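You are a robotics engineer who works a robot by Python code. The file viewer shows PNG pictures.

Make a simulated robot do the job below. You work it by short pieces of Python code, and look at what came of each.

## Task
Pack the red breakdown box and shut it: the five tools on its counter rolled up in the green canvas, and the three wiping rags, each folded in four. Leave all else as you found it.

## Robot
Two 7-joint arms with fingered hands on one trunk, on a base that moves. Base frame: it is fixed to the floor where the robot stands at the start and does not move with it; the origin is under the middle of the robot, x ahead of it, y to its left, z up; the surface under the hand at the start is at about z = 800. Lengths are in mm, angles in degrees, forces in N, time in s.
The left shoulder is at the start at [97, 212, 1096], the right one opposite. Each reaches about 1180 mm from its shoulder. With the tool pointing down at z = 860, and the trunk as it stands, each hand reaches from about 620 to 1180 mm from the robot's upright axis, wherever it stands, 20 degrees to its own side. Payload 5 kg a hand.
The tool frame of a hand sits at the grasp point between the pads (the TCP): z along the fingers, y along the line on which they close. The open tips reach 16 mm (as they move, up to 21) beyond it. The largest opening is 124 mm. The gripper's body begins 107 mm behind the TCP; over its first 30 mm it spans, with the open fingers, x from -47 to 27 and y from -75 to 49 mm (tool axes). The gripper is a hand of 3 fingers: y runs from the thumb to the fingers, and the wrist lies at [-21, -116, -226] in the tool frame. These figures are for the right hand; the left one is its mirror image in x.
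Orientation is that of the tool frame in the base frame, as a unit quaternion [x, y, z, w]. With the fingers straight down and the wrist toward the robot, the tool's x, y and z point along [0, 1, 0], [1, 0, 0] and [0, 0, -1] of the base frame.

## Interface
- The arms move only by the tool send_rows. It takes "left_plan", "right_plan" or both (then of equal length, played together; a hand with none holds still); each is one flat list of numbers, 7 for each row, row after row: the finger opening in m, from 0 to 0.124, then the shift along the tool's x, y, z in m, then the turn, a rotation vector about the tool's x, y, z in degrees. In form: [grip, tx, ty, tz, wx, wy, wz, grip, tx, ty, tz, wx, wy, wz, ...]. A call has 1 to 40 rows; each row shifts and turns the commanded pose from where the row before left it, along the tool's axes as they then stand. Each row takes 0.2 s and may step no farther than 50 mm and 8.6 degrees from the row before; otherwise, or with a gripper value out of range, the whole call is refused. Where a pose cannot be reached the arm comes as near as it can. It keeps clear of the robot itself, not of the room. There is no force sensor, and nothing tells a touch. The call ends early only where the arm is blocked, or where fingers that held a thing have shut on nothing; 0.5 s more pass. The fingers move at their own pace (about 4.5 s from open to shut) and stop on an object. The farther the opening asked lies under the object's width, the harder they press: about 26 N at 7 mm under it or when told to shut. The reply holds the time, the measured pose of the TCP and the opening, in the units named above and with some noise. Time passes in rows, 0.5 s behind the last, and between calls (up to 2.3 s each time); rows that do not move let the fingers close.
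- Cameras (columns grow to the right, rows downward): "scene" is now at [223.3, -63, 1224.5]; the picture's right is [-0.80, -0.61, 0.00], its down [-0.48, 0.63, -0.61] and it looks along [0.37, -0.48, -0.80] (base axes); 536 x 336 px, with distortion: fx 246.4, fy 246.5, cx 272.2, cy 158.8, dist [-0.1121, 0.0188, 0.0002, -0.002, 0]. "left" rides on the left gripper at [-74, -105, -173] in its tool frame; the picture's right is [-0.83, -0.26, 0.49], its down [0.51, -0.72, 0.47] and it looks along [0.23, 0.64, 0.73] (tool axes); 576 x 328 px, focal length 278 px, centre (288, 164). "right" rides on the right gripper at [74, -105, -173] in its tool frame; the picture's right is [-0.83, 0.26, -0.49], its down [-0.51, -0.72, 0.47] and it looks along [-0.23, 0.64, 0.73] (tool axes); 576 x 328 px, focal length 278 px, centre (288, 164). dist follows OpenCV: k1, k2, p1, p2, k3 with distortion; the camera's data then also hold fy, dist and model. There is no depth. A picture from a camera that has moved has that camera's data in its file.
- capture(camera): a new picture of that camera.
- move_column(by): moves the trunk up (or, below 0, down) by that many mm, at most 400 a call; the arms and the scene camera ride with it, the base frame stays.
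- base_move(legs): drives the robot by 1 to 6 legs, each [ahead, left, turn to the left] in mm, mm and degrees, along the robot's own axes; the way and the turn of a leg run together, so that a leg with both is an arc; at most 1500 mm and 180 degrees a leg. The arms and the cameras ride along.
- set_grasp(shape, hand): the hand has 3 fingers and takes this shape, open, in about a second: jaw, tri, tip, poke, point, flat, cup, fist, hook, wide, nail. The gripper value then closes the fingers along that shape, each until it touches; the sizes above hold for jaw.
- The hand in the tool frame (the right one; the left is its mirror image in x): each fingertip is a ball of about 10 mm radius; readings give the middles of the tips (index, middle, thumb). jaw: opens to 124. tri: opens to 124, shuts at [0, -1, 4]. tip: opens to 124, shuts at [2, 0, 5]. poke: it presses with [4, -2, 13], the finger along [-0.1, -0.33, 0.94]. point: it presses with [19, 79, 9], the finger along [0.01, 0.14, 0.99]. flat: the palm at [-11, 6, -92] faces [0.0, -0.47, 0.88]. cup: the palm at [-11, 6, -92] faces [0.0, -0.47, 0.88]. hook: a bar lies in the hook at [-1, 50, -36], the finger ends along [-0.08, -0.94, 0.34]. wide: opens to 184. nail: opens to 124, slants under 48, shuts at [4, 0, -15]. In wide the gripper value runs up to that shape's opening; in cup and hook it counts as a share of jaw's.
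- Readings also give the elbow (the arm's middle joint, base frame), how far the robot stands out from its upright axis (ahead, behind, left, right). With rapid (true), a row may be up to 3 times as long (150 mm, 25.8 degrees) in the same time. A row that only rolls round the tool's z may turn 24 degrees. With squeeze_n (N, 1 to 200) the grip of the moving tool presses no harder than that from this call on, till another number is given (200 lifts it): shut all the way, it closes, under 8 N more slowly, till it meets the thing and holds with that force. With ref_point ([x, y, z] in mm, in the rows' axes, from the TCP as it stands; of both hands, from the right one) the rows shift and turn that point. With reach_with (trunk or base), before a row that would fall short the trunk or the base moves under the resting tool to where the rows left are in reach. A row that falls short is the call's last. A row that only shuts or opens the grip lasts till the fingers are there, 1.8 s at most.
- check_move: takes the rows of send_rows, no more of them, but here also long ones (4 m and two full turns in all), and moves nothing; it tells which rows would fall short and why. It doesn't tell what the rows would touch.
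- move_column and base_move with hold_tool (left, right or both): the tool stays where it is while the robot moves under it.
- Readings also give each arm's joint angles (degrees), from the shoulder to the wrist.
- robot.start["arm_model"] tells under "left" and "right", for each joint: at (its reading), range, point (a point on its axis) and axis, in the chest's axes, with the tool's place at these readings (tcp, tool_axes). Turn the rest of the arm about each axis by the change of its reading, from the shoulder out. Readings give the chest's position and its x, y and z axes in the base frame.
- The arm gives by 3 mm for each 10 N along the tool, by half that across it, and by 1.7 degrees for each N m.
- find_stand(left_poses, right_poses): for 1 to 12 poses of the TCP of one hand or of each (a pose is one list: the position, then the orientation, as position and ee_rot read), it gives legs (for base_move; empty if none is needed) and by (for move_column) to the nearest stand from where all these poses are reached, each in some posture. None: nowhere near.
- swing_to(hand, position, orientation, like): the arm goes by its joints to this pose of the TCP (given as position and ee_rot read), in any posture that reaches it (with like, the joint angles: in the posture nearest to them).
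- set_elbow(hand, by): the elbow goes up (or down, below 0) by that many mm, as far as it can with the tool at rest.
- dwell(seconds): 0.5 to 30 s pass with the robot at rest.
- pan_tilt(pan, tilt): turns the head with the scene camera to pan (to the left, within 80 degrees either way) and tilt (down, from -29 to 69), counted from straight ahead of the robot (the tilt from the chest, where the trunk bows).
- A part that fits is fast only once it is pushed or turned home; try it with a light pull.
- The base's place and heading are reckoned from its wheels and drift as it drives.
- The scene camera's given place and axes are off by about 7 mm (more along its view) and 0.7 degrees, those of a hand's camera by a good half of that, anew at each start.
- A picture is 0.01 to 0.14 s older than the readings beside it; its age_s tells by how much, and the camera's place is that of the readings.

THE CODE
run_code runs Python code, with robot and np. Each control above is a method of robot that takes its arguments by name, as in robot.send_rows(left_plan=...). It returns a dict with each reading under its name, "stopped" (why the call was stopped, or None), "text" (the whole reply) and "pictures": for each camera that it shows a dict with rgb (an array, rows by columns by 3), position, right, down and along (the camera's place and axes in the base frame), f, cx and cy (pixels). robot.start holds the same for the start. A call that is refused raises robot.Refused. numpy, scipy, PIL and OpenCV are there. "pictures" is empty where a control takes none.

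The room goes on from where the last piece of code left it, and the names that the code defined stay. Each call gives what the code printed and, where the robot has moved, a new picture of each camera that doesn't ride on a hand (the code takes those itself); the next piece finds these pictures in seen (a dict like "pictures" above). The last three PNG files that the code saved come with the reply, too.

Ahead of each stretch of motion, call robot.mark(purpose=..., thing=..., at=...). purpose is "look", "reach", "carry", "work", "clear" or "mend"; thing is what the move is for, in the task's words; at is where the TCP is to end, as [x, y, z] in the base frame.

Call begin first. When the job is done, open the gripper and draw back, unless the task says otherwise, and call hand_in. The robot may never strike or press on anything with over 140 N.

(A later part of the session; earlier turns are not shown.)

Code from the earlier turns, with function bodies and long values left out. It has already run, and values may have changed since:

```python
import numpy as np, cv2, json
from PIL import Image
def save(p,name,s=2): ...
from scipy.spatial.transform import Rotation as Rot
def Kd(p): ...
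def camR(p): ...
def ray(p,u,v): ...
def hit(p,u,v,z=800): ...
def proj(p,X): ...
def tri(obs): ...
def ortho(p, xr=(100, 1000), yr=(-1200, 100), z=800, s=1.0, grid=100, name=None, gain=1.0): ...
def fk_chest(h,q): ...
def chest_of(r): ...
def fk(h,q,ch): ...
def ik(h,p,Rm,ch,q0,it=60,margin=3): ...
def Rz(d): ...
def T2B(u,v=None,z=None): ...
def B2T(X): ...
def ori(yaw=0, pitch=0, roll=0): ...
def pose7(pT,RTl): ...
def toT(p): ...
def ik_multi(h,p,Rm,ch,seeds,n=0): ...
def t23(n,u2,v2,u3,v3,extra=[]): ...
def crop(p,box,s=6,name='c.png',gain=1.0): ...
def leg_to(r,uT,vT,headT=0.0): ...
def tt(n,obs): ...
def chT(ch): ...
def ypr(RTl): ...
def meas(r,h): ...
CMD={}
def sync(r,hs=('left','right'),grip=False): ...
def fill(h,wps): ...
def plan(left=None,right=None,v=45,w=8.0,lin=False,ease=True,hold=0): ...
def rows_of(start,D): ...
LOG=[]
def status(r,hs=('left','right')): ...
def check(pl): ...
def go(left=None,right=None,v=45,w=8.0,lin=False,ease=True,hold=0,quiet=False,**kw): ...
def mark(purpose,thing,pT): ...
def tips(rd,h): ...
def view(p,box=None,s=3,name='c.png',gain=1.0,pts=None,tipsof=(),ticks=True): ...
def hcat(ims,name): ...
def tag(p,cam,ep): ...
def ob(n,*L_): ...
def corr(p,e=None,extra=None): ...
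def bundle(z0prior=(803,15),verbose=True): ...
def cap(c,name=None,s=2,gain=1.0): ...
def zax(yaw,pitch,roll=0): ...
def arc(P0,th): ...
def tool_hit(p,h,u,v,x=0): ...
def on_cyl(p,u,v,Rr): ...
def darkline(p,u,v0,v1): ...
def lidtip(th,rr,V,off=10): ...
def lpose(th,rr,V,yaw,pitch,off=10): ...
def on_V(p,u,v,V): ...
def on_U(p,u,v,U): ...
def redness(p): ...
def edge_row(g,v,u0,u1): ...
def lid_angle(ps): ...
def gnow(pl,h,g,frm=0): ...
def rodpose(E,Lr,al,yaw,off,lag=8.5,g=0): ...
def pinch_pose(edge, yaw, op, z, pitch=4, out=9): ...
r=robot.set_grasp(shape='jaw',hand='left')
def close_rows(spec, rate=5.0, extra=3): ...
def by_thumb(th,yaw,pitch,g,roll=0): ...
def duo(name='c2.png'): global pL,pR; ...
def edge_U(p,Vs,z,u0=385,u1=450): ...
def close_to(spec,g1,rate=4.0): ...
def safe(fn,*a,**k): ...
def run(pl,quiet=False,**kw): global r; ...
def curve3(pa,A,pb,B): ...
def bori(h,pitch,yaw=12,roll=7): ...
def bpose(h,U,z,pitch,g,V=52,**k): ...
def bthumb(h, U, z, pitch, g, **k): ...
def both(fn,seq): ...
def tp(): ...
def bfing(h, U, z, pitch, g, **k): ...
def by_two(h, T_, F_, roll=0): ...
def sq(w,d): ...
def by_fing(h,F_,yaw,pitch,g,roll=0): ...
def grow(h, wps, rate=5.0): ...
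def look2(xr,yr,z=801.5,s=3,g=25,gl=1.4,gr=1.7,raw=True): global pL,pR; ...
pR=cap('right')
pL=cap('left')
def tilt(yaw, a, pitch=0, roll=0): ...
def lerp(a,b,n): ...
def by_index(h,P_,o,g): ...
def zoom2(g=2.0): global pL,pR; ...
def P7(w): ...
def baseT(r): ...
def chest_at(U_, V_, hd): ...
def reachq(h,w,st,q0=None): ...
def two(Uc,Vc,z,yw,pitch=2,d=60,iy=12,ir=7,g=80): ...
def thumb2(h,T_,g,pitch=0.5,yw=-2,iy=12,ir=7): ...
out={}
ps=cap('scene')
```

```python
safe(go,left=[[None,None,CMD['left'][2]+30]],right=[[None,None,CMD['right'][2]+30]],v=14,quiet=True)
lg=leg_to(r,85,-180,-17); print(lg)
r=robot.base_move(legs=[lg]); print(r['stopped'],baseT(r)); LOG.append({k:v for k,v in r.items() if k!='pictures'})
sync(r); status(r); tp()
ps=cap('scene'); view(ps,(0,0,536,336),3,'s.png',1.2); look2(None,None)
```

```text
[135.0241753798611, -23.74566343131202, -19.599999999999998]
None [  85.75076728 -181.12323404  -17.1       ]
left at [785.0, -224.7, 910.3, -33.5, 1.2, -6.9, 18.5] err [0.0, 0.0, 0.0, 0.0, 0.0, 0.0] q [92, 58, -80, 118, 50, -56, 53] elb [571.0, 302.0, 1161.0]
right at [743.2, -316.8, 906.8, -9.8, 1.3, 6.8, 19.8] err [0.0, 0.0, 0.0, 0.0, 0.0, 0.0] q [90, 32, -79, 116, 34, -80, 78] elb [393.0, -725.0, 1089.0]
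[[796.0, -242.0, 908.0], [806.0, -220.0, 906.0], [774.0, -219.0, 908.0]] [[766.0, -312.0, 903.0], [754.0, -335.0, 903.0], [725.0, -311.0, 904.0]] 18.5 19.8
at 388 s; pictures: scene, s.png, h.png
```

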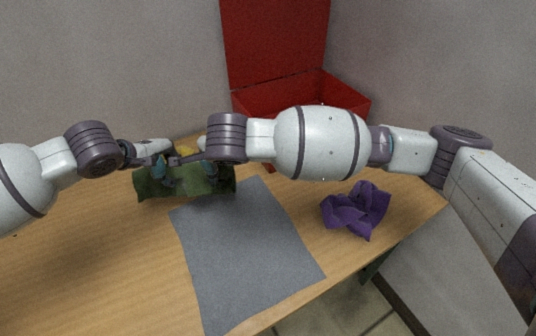

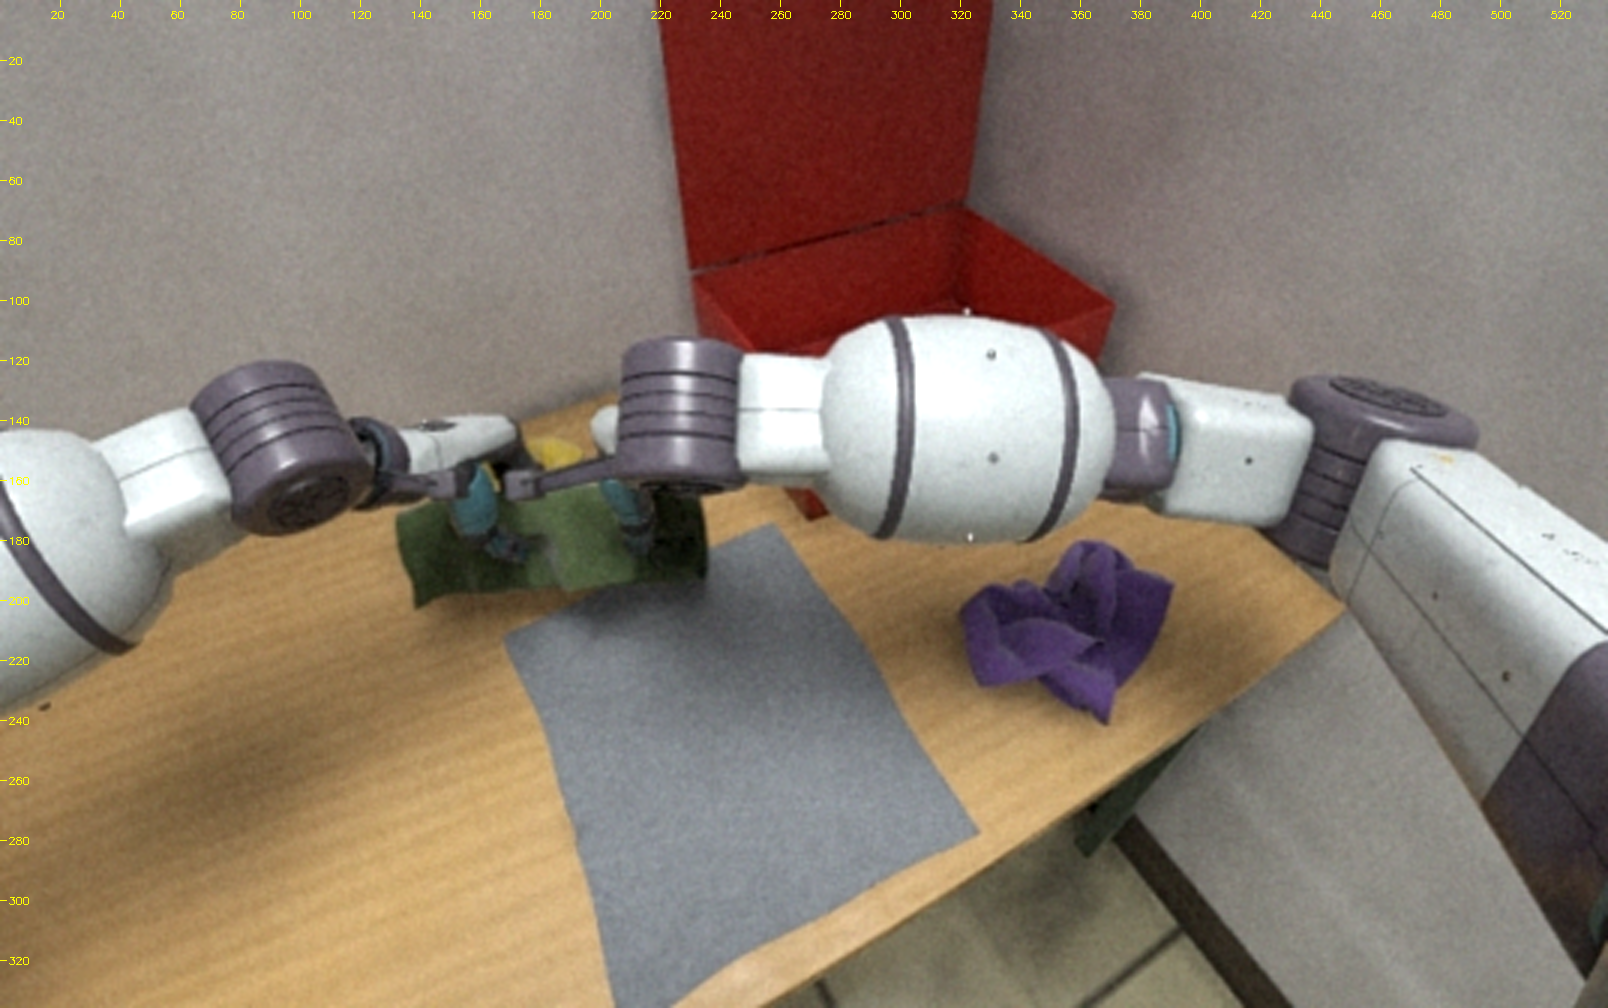

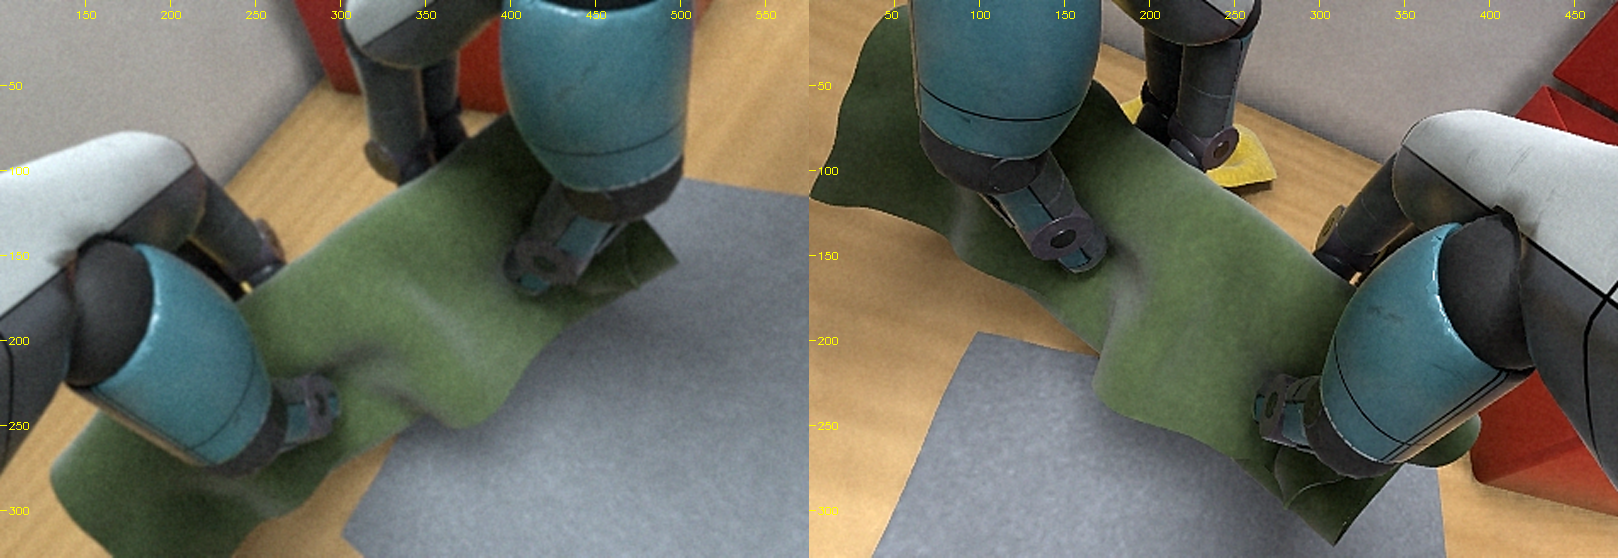

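```python
for n,(u,v,z) in dict(boxBL=(231,91,965),boxBR=(322,68.5,965),boxFR=(371.5,102,965),boxFLbot=(269.5,173,800),ragFL=(168.5,211.5,801),ragFR=(257,174,801),ragNR=(326,277.5,801),tabFR=(448,202,800)).items():
    print(n,hit(ps,u,v,z).round(0))
H0={h:CMD[h].copy() for h in CMD}; C0=(H0['left'][:3]+H0['right'][:3])/2
def rigid(Cn,dyaw,tiltdeg=0,g=None,H0=H0,C0=C0,axis_yaw=-21.7):
    # both hands as one body: new centre, extra yaw, tilt about the roll's own axis (>0: tips forward)
    Rt=Rz(axis_yaw)@Rot.from_euler('y',-tiltdeg,degrees=True).as_matrix()@Rz(-axis_yaw); R_=Rz(dyaw)@Rt
    return {h:[*(np.array(Cn)+R_@(H0[h][:3]-C0)),*ypr(R_@ori(*H0[h][3:6])),g] for h in H0}
print(C0)
way=[rigid((775,-300,985),2),rigid((830,-420,1040),7),rigid((910,-620,1045),15),rigid((950,-705,1020),18),rigid((962,-712,900),18,6),rigid((955,-712,850),18,10)]
pl=plan(left=[w['left'] for w in way],right=[w['right'] for w in way],v=28,w=4); c=check(pl)
st=baseT(r)
for w in way: print(reachq('left',w['left'],st,r['left_joint angles']),reachq('right',w['right'],st,r['right_joint angles']))
```

```text
boxBL [1044. -505.  965.]
boxBR [1035. -906.  965.]
boxFR [ 748. -900.  965.]
boxFLbot [ 763. -507.  800.]
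ragFL [ 773. -174.  801.]
ragFR [ 778. -469.  801.]
ragNR [ 398. -465.  801.]
tabFR [ 378. -940.  800.]
[ 764.13623915 -270.71905736  908.55      ]
check(27 rows): every row is in reach
left fingertips at the last pose, as now bent (base frame): [[663.0, -983.0, 853.0], [675.0, -962.0, 851.0], [642.0, -958.0, 848.0]]
right fingertips at the last pose, as now bent (base frame): [[630.0, -1051.0, 849.0], [618.0, -1073.0, 847.0], [592.0, -1048.0, 842.0]]
([98, 55, -77, 119, 55, -64, 55], 0, 0, [597.0, 277.0, 1184.0]) ([96, 34, -75, 116, 43, -81, 72], 0, 0, [394.0, -746.0, 1133.0])
([104, 39, -76, 105, 55, -72, 60], 0, 0, [662.0, 152.0, 1196.0]) ([101, 42, -72, 106, 57, -70, 52], 0, 0, [356.0, -789.0, 1181.0])
([107, 12, -77, 73, 50, -73, 62], 0, 0, [681.0, -70.0, 1207.0]) ([104, 43, -72, 76, 80, -59, 11], 0, 0, [352.0, -797.0, 1205.0])
([108, -2, -77, 49, 49, -67, 58], 0, 0, [648.0, -184.0, 1211.0]) ([105, 37, -71, 53, 90, -59, -12], 0, 0, [393.0, -766.0, 1204.0])
([100, -4, -80, 46, 36, -57, 63], 0, 0, [629.0, -195.0, 1143.0]) ([98, 36, -75, 51, 95, -44, -19], 0, 0, [386.0, -759.0, 1152.0])
([95, -4, -81, 47, 27, -54, 69], 0, 0, [620.0, -190.0, 1109.0]) ([95, 38, -78, 52, 100, -34, -23], 0, 0, [370.0, -765.0, 1132.0])
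at 388 s; pictures: scene
```

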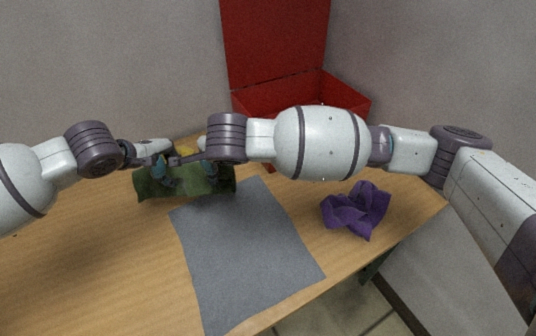

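```python
way=[rigid((772,-292,995),2),rigid((825,-410,1043),7),rigid((910,-620,1045),15),rigid((950,-705,1020),18),rigid((962,-712,885),18,6)]
mark('carry','five tools rolled up in the green canvas',way[-1]['right'][:3])
safe(go,left=[w['left'] for w in way],right=[w['right'] for w in way],v=28,w=4)
tp(); ps=cap('scene'); view(ps,(140,0,440,200),4,'s.png',1.3); look2(None,None,gl=1.6,gr=2)
```

```text
left at [965.5, -664.1, 887.1, -16.2, 7.4, -5.6, 18.2] err [-2.0, -2.4, 0.1, -0.0, 0.3, 0.1] q [102, -4, -89, 44, 42, -54, 67] elb [631.0, -198.0, 1160.0]
right at [957.6, -762.4, 882.8, 8.6, 7.2, 5.5, 19.8] err [1.0, -0.2, -0.2, -0.2, 0.0, 0.1] q [92, 34, -62, 49, 86, -47, -20] elb [387.0, -744.0, 1118.0]
[[982.0, -679.0, 886.0], [984.0, -655.0, 885.0], [952.0, -663.0, 884.0]] [[978.0, -751.0, 881.0], [974.0, -776.0, 880.0], [939.0, -763.0, 878.0]] 18.2 19.8
at 394 s; pictures: scene, s.png, h.png
```

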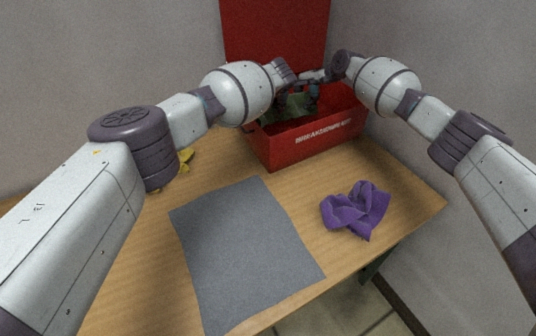

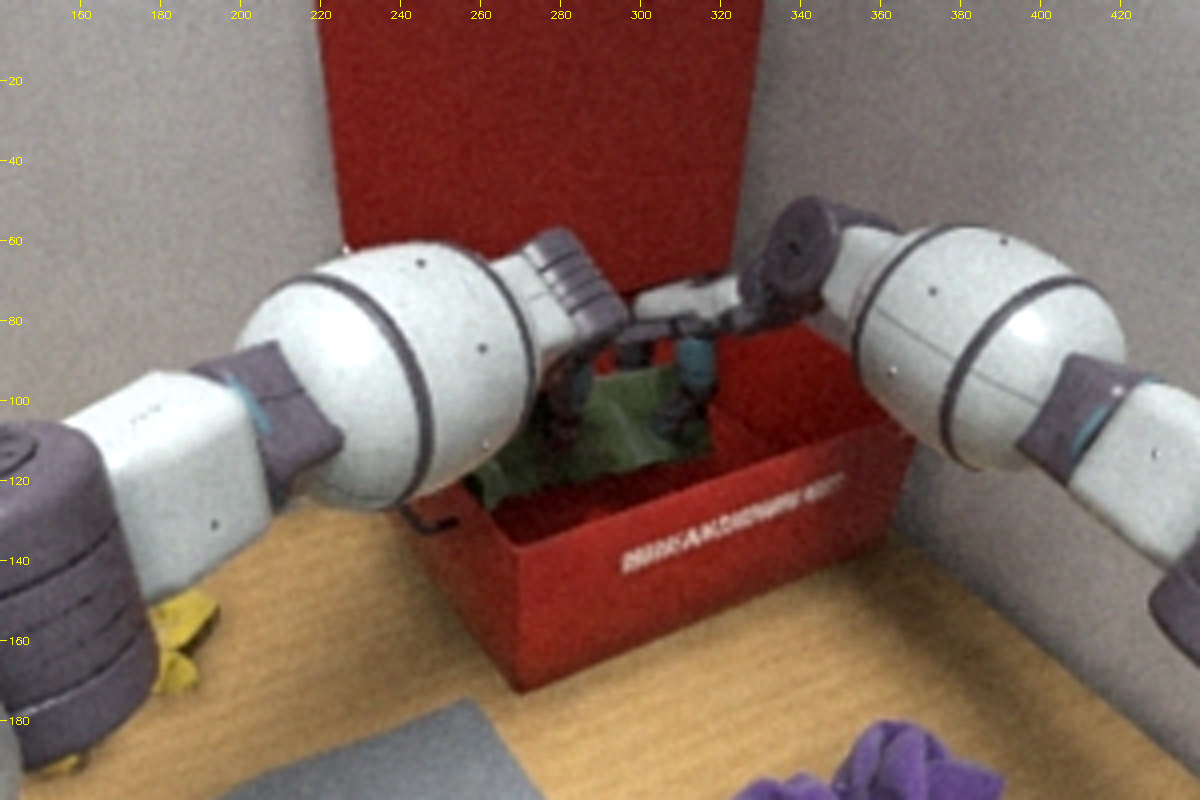

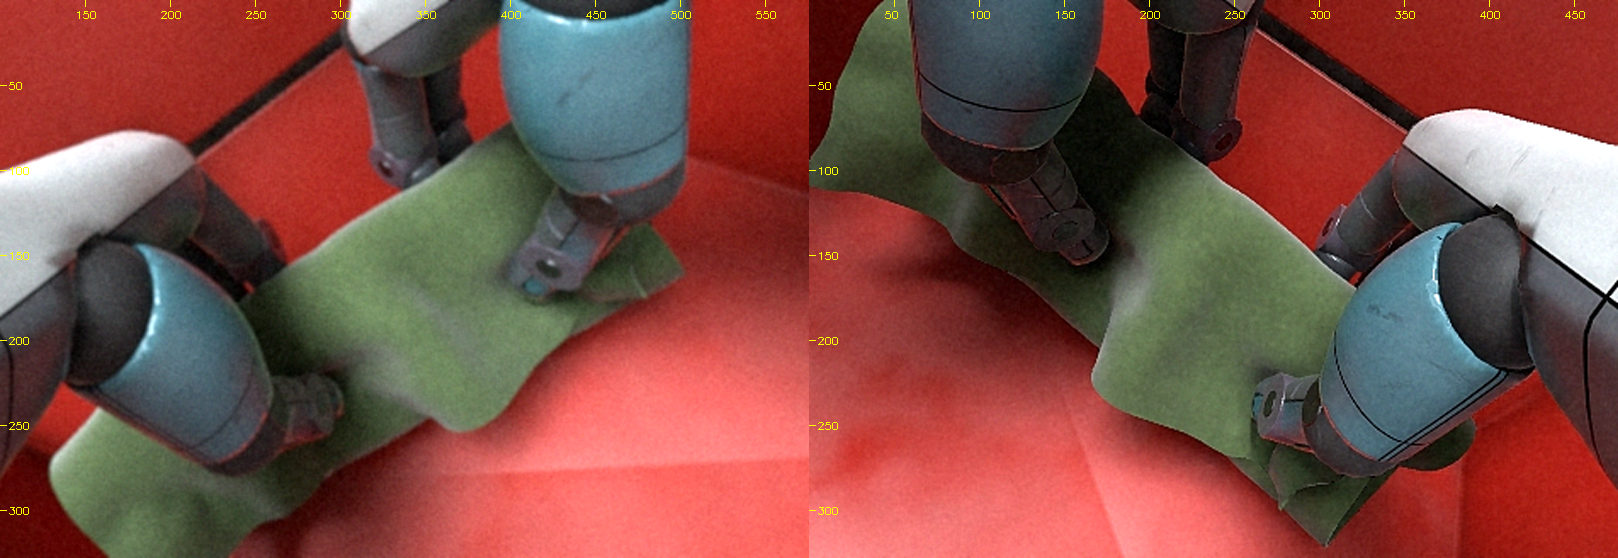

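```python
print([hit(pR,u,v,963).round(0).tolist() for u,v in [(264,16),(348,76)]],[hit(pL,u,v,963).round(0).tolist() for u,v in [(218,93),(296,30)]])
way=[rigid((935,-712,858),18,4),rigid((926,-712,846),18,2),rigid((938,-712,838),18,-5),rigid((953,-712,829),18,-13)]
safe(go,left=[w['left'] for w in way],right=[w['right'] for w in way],v=[16,8,7,7],w=3.5)
tp(); look2(None,None,gl=1.6,gr=2)
```

```text
[[1042.0, -666.0, 963.0], [1039.0, -744.0, 963.0]] [[1037.0, -688.0, 963.0], [1042.0, -767.0, 963.0]]
STOP: None ['left hand out of reach, approached as far as the arm can: row 10 (row 10: the arm is stretched; short by 4.0 mm and 1.0 degrees)']
left at [951.5, -663.1, 836.0, -14.2, -8.7, -8.7, 17.8] err [-7.5, -1.3, 5.8, -0.5, 3.0, 0.7] q [100, -19, -72, 11, 54, -52, 38] elb [566.0, -297.0, 1161.0]
right at [945.0, -761.6, 831.1, 6.5, -10.1, 9.1, 19.8] err [-2.0, 0.7, 3.3, 0.1, 1.4, -0.1] q [100, 16, -60, 11, 86, -62, -35] elb [493.0, -630.0, 1158.0]
resynced
[[967.0, -678.0, 830.0], [968.0, -653.0, 829.0], [939.0, -662.0, 836.0]] [[963.0, -751.0, 825.0], [961.0, -775.0, 823.0], [927.0, -760.0, 831.0]] 17.8 19.8
at 397 s; pictures: scene, h.png
```

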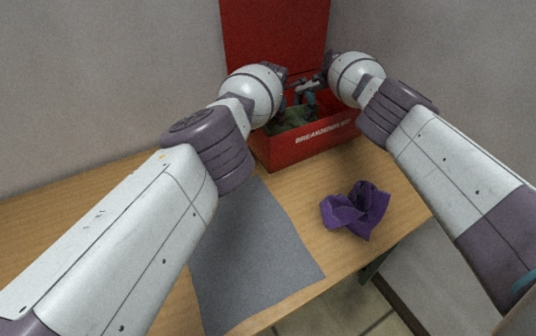

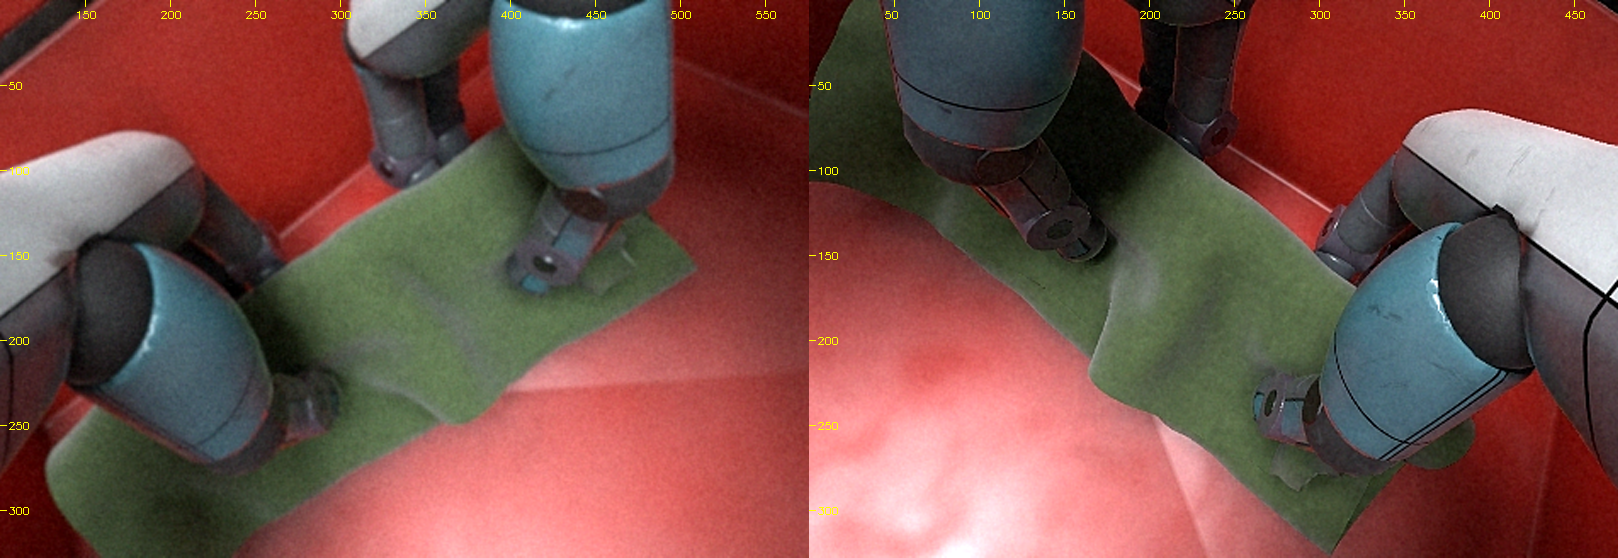

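```python
out={}
for h in ('left','right'):
    c=CMD[h].copy(); c[6]=19
    a=c+[-3,0,5,0,2,0,0]; a[6]=56
    b=c+[-12,0,45,0,8,0,0]; b[6]=62
    d=c+[-30,0,110,0,12,0,0]; d[6]=62
    D=np.array(lerp(c,a,7)+lerp(a,b,4)+lerp(b,d,3)); D[:7,6]=56; out[h]=D
mark('clear','five tools rolled up in the green canvas',out['right'][-1][:3])
safe(run,out)
tp(); look2((800,1050),(-920,-500),z=815,s=2,gl=1.6,gr=2)
```

```text
left at [922.3, -661.2, 944.3, -14.2, 3.1, -9.1, 61.1] err [0.8, 1.8, -1.7, 0.0, -0.2, -0.4] q [103, 0, -83, 56, 43, -63, 70] elb [647.0, -165.0, 1171.0]
right at [913.5, -760.9, 940.2, 6.9, 1.7, 9.1, 60.7] err [-1.5, 0.7, -0.9, 0.4, -0.1, 0.0] q [93, 39, -59, 58, 83, -58, -11] elb [360.0, -772.0, 1136.0]
[[960.0, -679.0, 943.0], [966.0, -657.0, 939.0], [881.0, -651.0, 938.0]] [[952.0, -747.0, 938.0], [955.0, -771.0, 934.0], [872.0, -765.0, 935.0]] 61.1 60.7
at 401 s; pictures: scene, h.png, o.png
```

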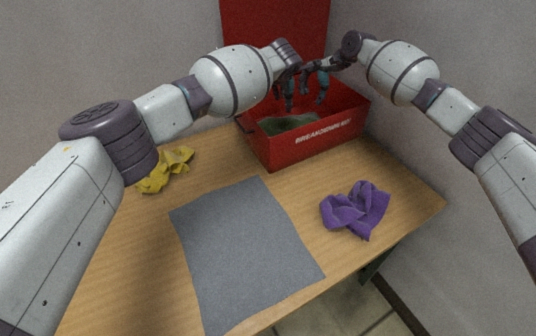

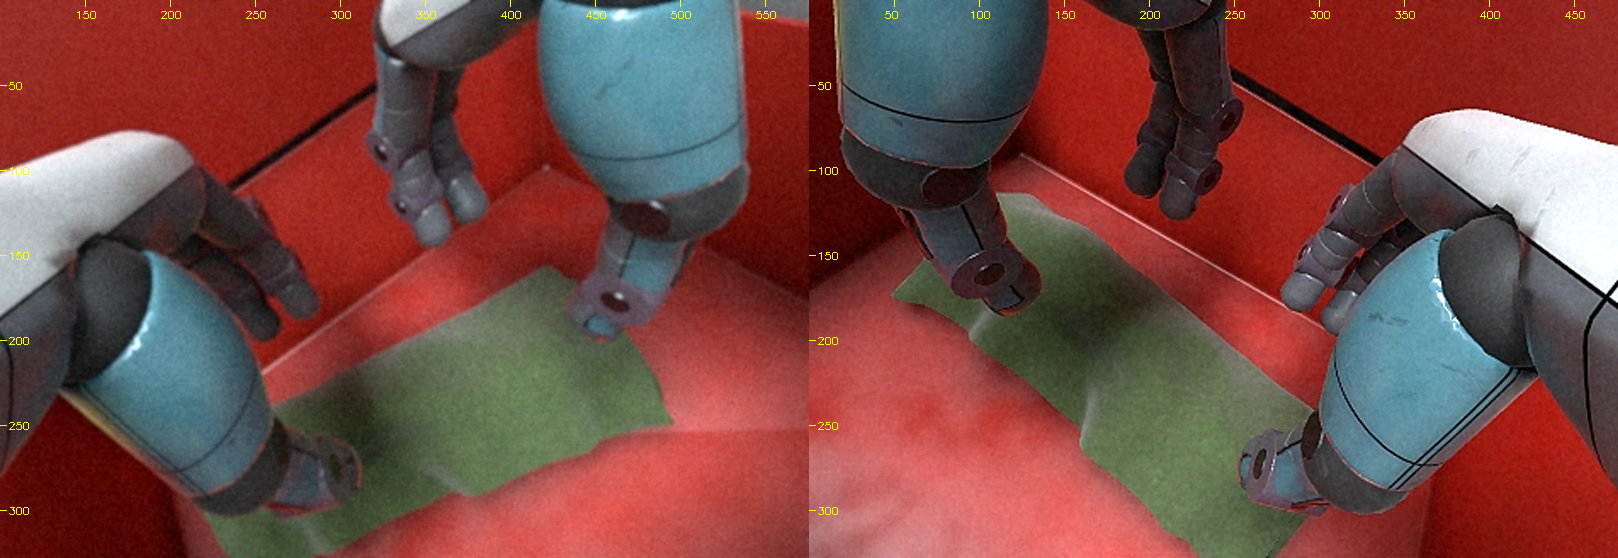

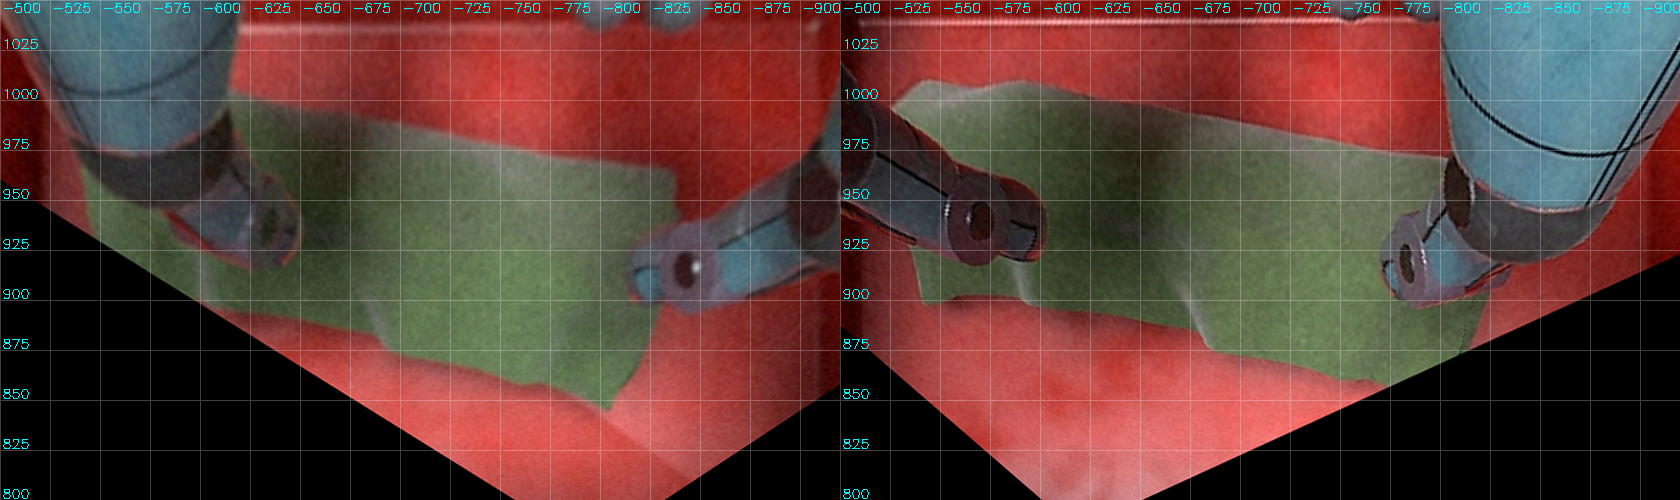

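```python
a=view(pL,(330,140,520,328),4.2,None,2.0); b=view(pR,(35,100,225,288),4.2,None,2.4)
Image.fromarray(np.hstack([a,b])).save('h.png')
ps=cap('scene'); view(ps,(240,95,340,150),12,'s.png',1.8)
```

```text
at 401 s; pictures: h.png, s.png
```

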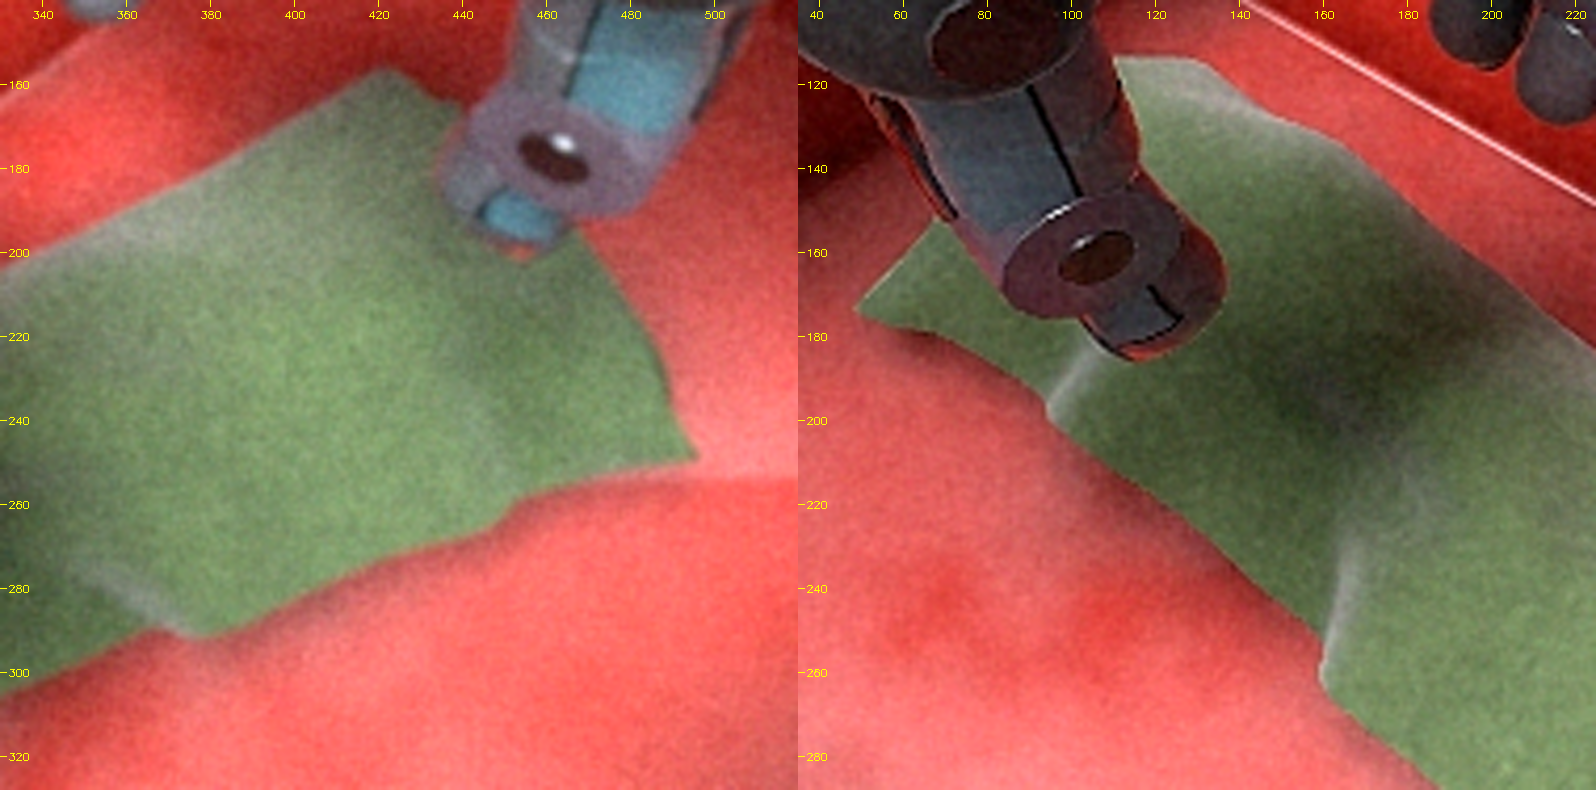

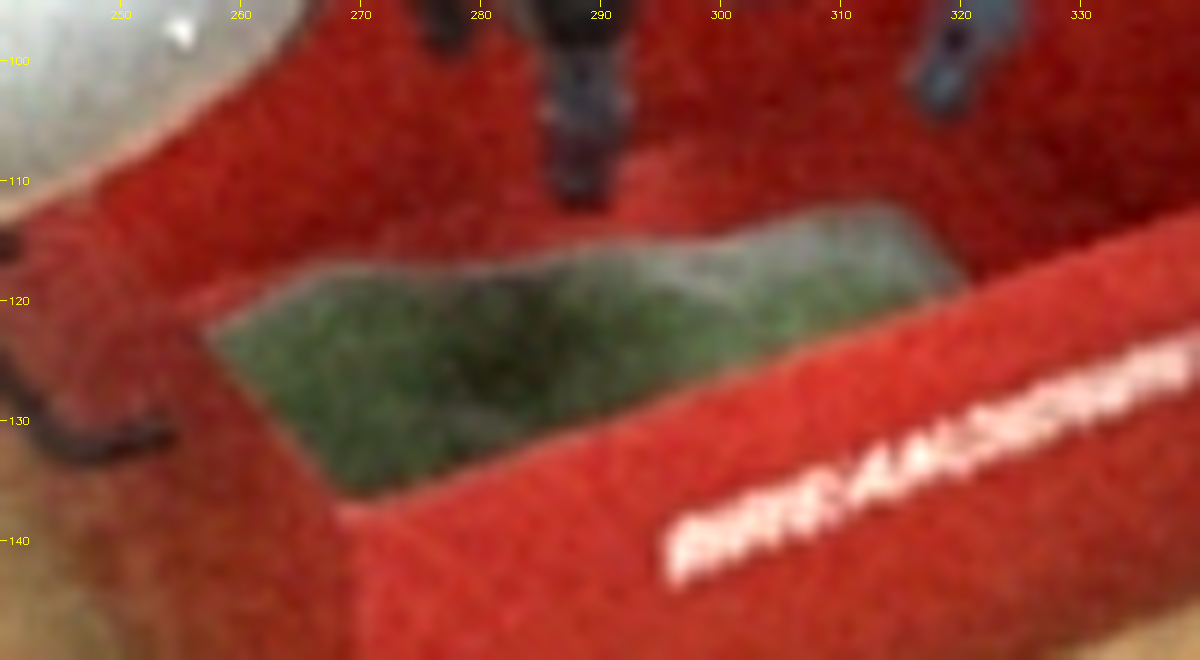

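```python
ortho(ps,(350,1090),(-960,0),z=801,s=1.3,grid=50,name='o.png',gain=1.3)
Wl=[[880,-600,1050,-12,3,-6,70],[720,-330,1010,-8,2,0,84],[592,-213,850,0,1,0,84]]
Wr=[[860,-730,1045,6,2,6,70],[690,-560,1010,4,1,0,84],[588,-446,846,0,1,0,84]]
pl=plan(left=Wl,right=Wr,v=45,w=7); c=check(pl)
st=baseT(r)
print(reachq('left',[592,-213,818,0,1,0],st),reachq('right',[588,-446,814,0,1,0],st))
```

```text
check(17 rows): every row is in reach
left fingertips at the last pose, as now bent (base frame): [[510.0, -434.0, 844.0], [519.0, -412.0, 844.0], [436.0, -397.0, 844.0]]
right fingertips at the last pose, as now bent (base frame): [[424.0, -635.0, 841.0], [415.0, -659.0, 841.0], [345.0, -614.0, 841.0]]
([72, 47, -82, 138, 15, -102, 99], 0, 0, [552.0, 244.0, 1030.0]) ([88, 55, -94, 131, 24, -66, 73], 0, 0, [235.0, -834.0, 1125.0])
at 401 s; pictures: scene, o.png
```

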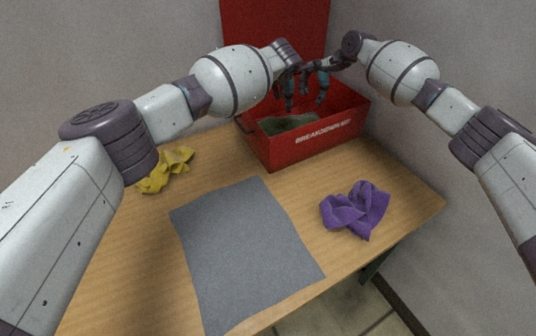

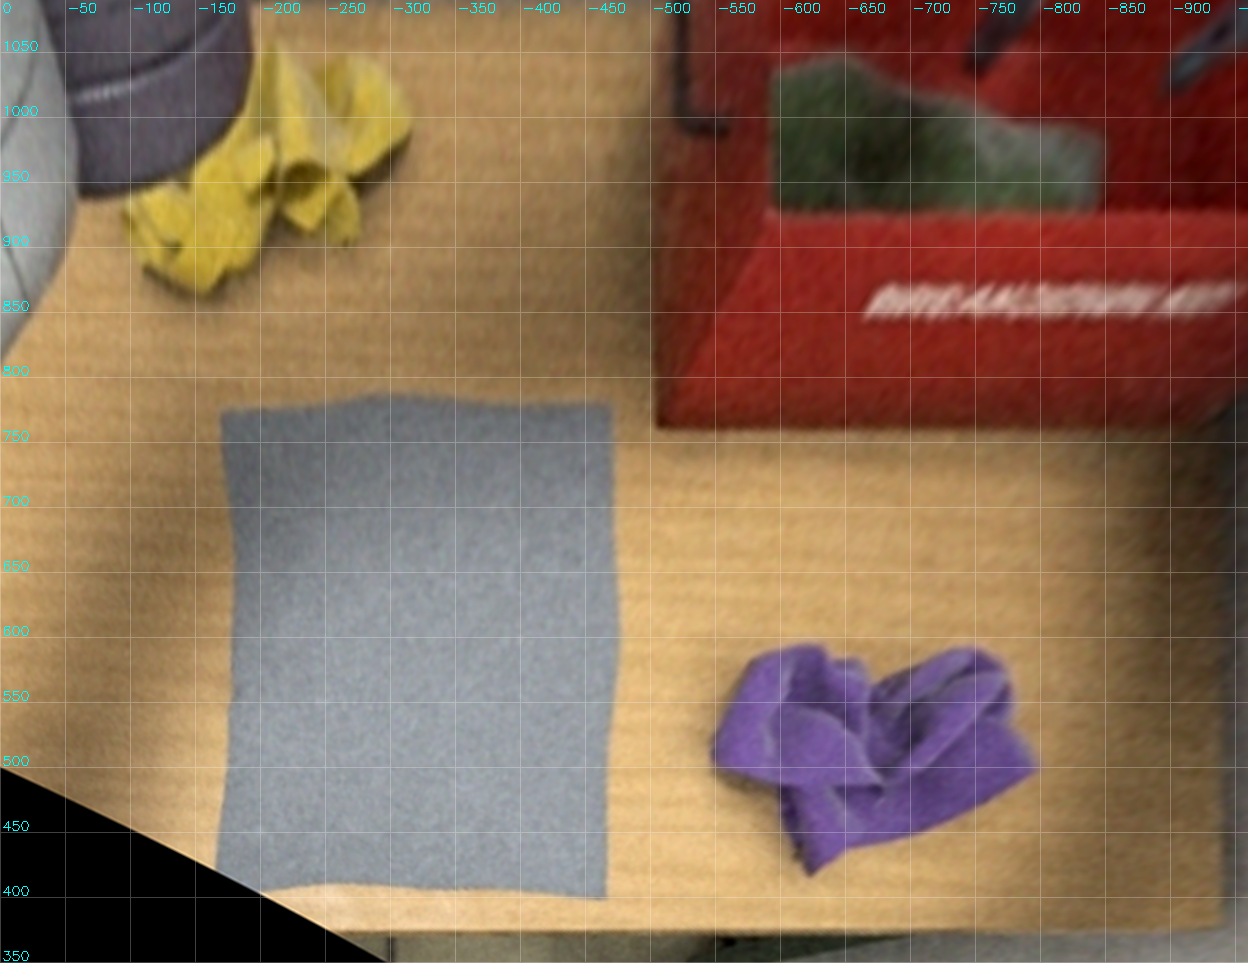

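```python
def pair(Uc,Vc,z,psi,d,tiltdeg=0,iy=0,ir=0,g=None,pitch=0):
    out={}
    for h,s in (('left',1),('right',-1)):
        p=np.array([Uc,Vc,z+(4 if s>0 else 0)],float)+Rz(psi)@[0,s*d,0]
        out[h]=[*p,*ypr(Rz(psi)@ori(*bori(h,tiltdeg+pitch,iy,ir))),g]
    return out
def test(P_,st=None):
    st=baseT(r) if st is None else st
    s=''
    for h in ('left','right'):
        q,ep,er,el=reachq(h,P_[h],st); s+=f"  {h[0]} J4 {q[3]} J6 {q[5]} J7 {q[6]} e{ep},{er} elbV {el[1]:.0f}"
    return s
for c_ in [(720,-200),(720,-300),(800,-150),(650,-330)]:
    for p1,p2 in ((28,-62),(-62,28),(15,-75),(-50,40),(-75,15)):
        e=np.array(c_)+95*np.array([np.cos(np.radians(p1)),np.sin(np.radians(p1))])
        print(c_,p1,test(pair(*e,815,p1,118,-20)),' |',p2,test(pair(*c_,814,p2,67,0,10,4)))
```

```text
(720, -200) 28   l J4 117 J6 -85 J7 99 e0,0 elbV 347  r J4 72 J6 -65 J7 20 e0,0 elbV -581  | -62   l J4 106 J6 -40 J7 -15 e0,0 elbV 318  r J4 112 J6 -112 J7 130 e0,0 elbV -597
(720, -200) -62   l J4 87 J6 -63 J7 1 e0,0 elbV 178  r J4 111 J6 -106 J7 120 e0,0 elbV -690  | 28   l J4 131 J6 -96 J7 108 e0,0 elbV 299  r J4 101 J6 -42 J7 30 e0,0 elbV -709
(720, -200) 15   l J4 112 J6 -80 J7 84 e0,0 elbV 334  r J4 78 J6 -68 J7 35 e0,0 elbV -614  | -75   l J4 100 J6 -45 J7 -35 e0,0 elbV 293  r J4 108 J6 -112 J7 151 e0,0 elbV -559
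(720, -200) -50   l J4 89 J6 -63 J7 13 e0,0 elbV 206  r J4 107 J6 -99 J7 107 e0,0 elbV -698  | 40   l J4 130 J6 -107 J7 117 e0,0 elbV 268  r J4 96 J6 -37 J7 8 e0,0 elbV -695
(720, -200) -75   l J4 85 J6 -63 J7 -12 e0,0 elbV 151  r J4 114 J6 -112 J7 136 e0,0 elbV -679  | 15   l J4 131 J6 -83 J7 96 e0,0 elbV 327  r J4 106 J6 -51 J7 48 e0,0 elbV -716
(720, -300) 28   l J4 114 J6 -92 J7 104 e0,0 elbV 272  r J4 73 J6 -63 J7 13 e0,0 elbV -642  | -62   l J4 103 J6 -41 J7 -3 e0,0 elbV 248  r J4 117 J6 -111 J7 117 e0,0 elbV -672
(720, -300) -62   l J4 80 J6 -64 J7 5 e0,0 elbV 93  r J4 112 J6 -100 J7 113 e0,0 elbV -755  | 28   l J4 125 J6 -104 J7 108 e0,0 elbV 201  r J4 101 J6 -37 J7 18 e0,0 elbV -761
(720, -300) 15   l J4 109 J6 -86 J7 89 e0,0 elbV 261  r J4 79 J6 -65 J7 28 e0,0 elbV -672  | -75   l J4 97 J6 -45 J7 -25 e0,0 elbV 222  r J4 114 J6 -112 J7 142 e0,0 elbV -652
(720, -300) -50   l J4 83 J6 -65 J7 17 e0,0 elbV 124  r J4 107 J6 -93 J7 100 e0,0 elbV -758  | 40   l J4 123 J6 -112 J7 124 e0,0 elbV 167  r J4 95 J6 -35 J7 -7 e0,0 elbV -746
(720, -300) -75   l J4 77 J6 -64 J7 -9 e0,0 elbV 62  r J4 115 J6 -107 J7 128 e0,0 elbV -743  | 15   l J4 125 J6 -92 J7 98 e0,0 elbV 234  r J4 107 J6 -45 J7 39 e0,0 elbV -771
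(800, -150) 28   l J4 106 J6 -80 J7 88 e0,0 elbV 348  r J4 47 J6 -64 J7 8 e0,0 elbV -465  | -62   l J4 93 J6 -43 J7 -32 e0,0 elbV 311  r J4 97 J6 -112 J7 116 e0,0 elbV -522
(800, -150) -62   l J4 73 J6 -63 J7 -13 e0,0 elbV 168  r J4 97 J6 -105 J7 116 e0,0 elbV -623  | 28   l J4 123 J6 -85 J7 101 e0,0 elbV 329  r J4 86 J6 -42 J7 23 e0,0 elbV -638
(800, -150) 15   l J4 100 J6 -75 J7 73 e0,0 elbV 332  r J4 56 J6 -66 J7 26 e0,0 elbV -513  | -75   l J4 87 J6 -51 J7 -49 e0,0 elbV 284  r J4 92 J6 -112 J7 139 e0,0 elbV -498
(800, -150) -50   l J4 75 J6 -62 J7 -1 e0,0 elbV 194  r J4 93 J6 -98 J7 103 e0,0 elbV -629  | 40   l J4 123 J6 -97 J7 111 e0,0 elbV 305  r J4 80 J6 -39 J7 -1 e0,0 elbV -620
(800, -150) -75   l J4 72 J6 -64 J7 -26 e0,0 elbV 143  r J4 100 J6 -112 J7 130 e0,0 elbV -607  | 15   l J4 122 J6 -73 J7 89 e0,0 elbV 349  r J4 92 J6 -50 J7 44 e0,0 elbV -648
(650, -330) 28   l J4 122 J6 -98 J7 112 e0,0 elbV 260  r J4 88 J6 -63 J7 19 e0,0 elbV -704  | -62   l J4 112 J6 -43 J7 11 e0,0 elbV 244  r J4 127 J6 -112 J7 123 e0,0 elbV -717
(650, -330) -62   l J4 89 J6 -66 J7 15 e0,0 elbV 94  r J4 121 J6 -99 J7 116 e0,0 elbV -795  | 28   l J4 130 J6 -112 J7 115 e0,0 elbV 162  r J4 111 J6 -37 J7 21 e0,0 elbV -803
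(650, -330) 15   l J4 118 J6 -91 J7 97 e0,0 elbV 253  r J4 92 J6 -65 J7 33 e0,0 elbV -730  | -75   l J4 106 J6 -43 J7 -11 e0,0 elbV 220  r J4 124 J6 -112 J7 150 e0,0 elbV -688
(650, -330) -50   l J4 93 J6 -68 J7 27 e0,0 elbV 126  r J4 117 J6 -92 J7 102 e0,0 elbV -798  | 40   l J4 127 J6 -112 J7 145 e0,0 elbV 100  r J4 106 J6 -34 J7 -2 e0,0 elbV -790
(650, -330) -75   l J4 86 J6 -65 J7 2 e0,0 elbV 62  r J4 125 J6 -106 J7 130 e0,0 elbV -784  | 15   l J4 131 J6 -101 J7 102 e0,0 elbV 200  r J4 116 J6 -45 J7 42 e0,0 elbV -810
at 401 s; pictures: none, as the robot has not moved
```

```python
import inspect
ps=cap('scene'); view(ps,None,2.5,'c.png',1.0)
ortho(ps,(330,1120),(-980,150),z=801,s=1.1,grid=50,name='o.png',gain=1.2)
status(r); print(baseT(r))
```

```text
left at [922.3, -661.2, 944.3, -14.2, 3.1, -9.1, 61.1] err [0.8, 1.8, -1.7, 0.0, -0.2, -0.4] q [103, 0, -83, 56, 43, -63, 70] elb [647.0, -165.0, 1171.0]
right at [913.5, -760.9, 940.2, 6.9, 1.7, 9.1, 60.7] err [-1.5, 0.7, -0.9, 0.4, -0.1, 0.0] q [93, 39, -59, 58, 83, -58, -11] elb [360.0, -772.0, 1136.0]
[  85.75076728 -181.12323404  -17.1       ]
at 401 s; pictures: c.png, o.png
```

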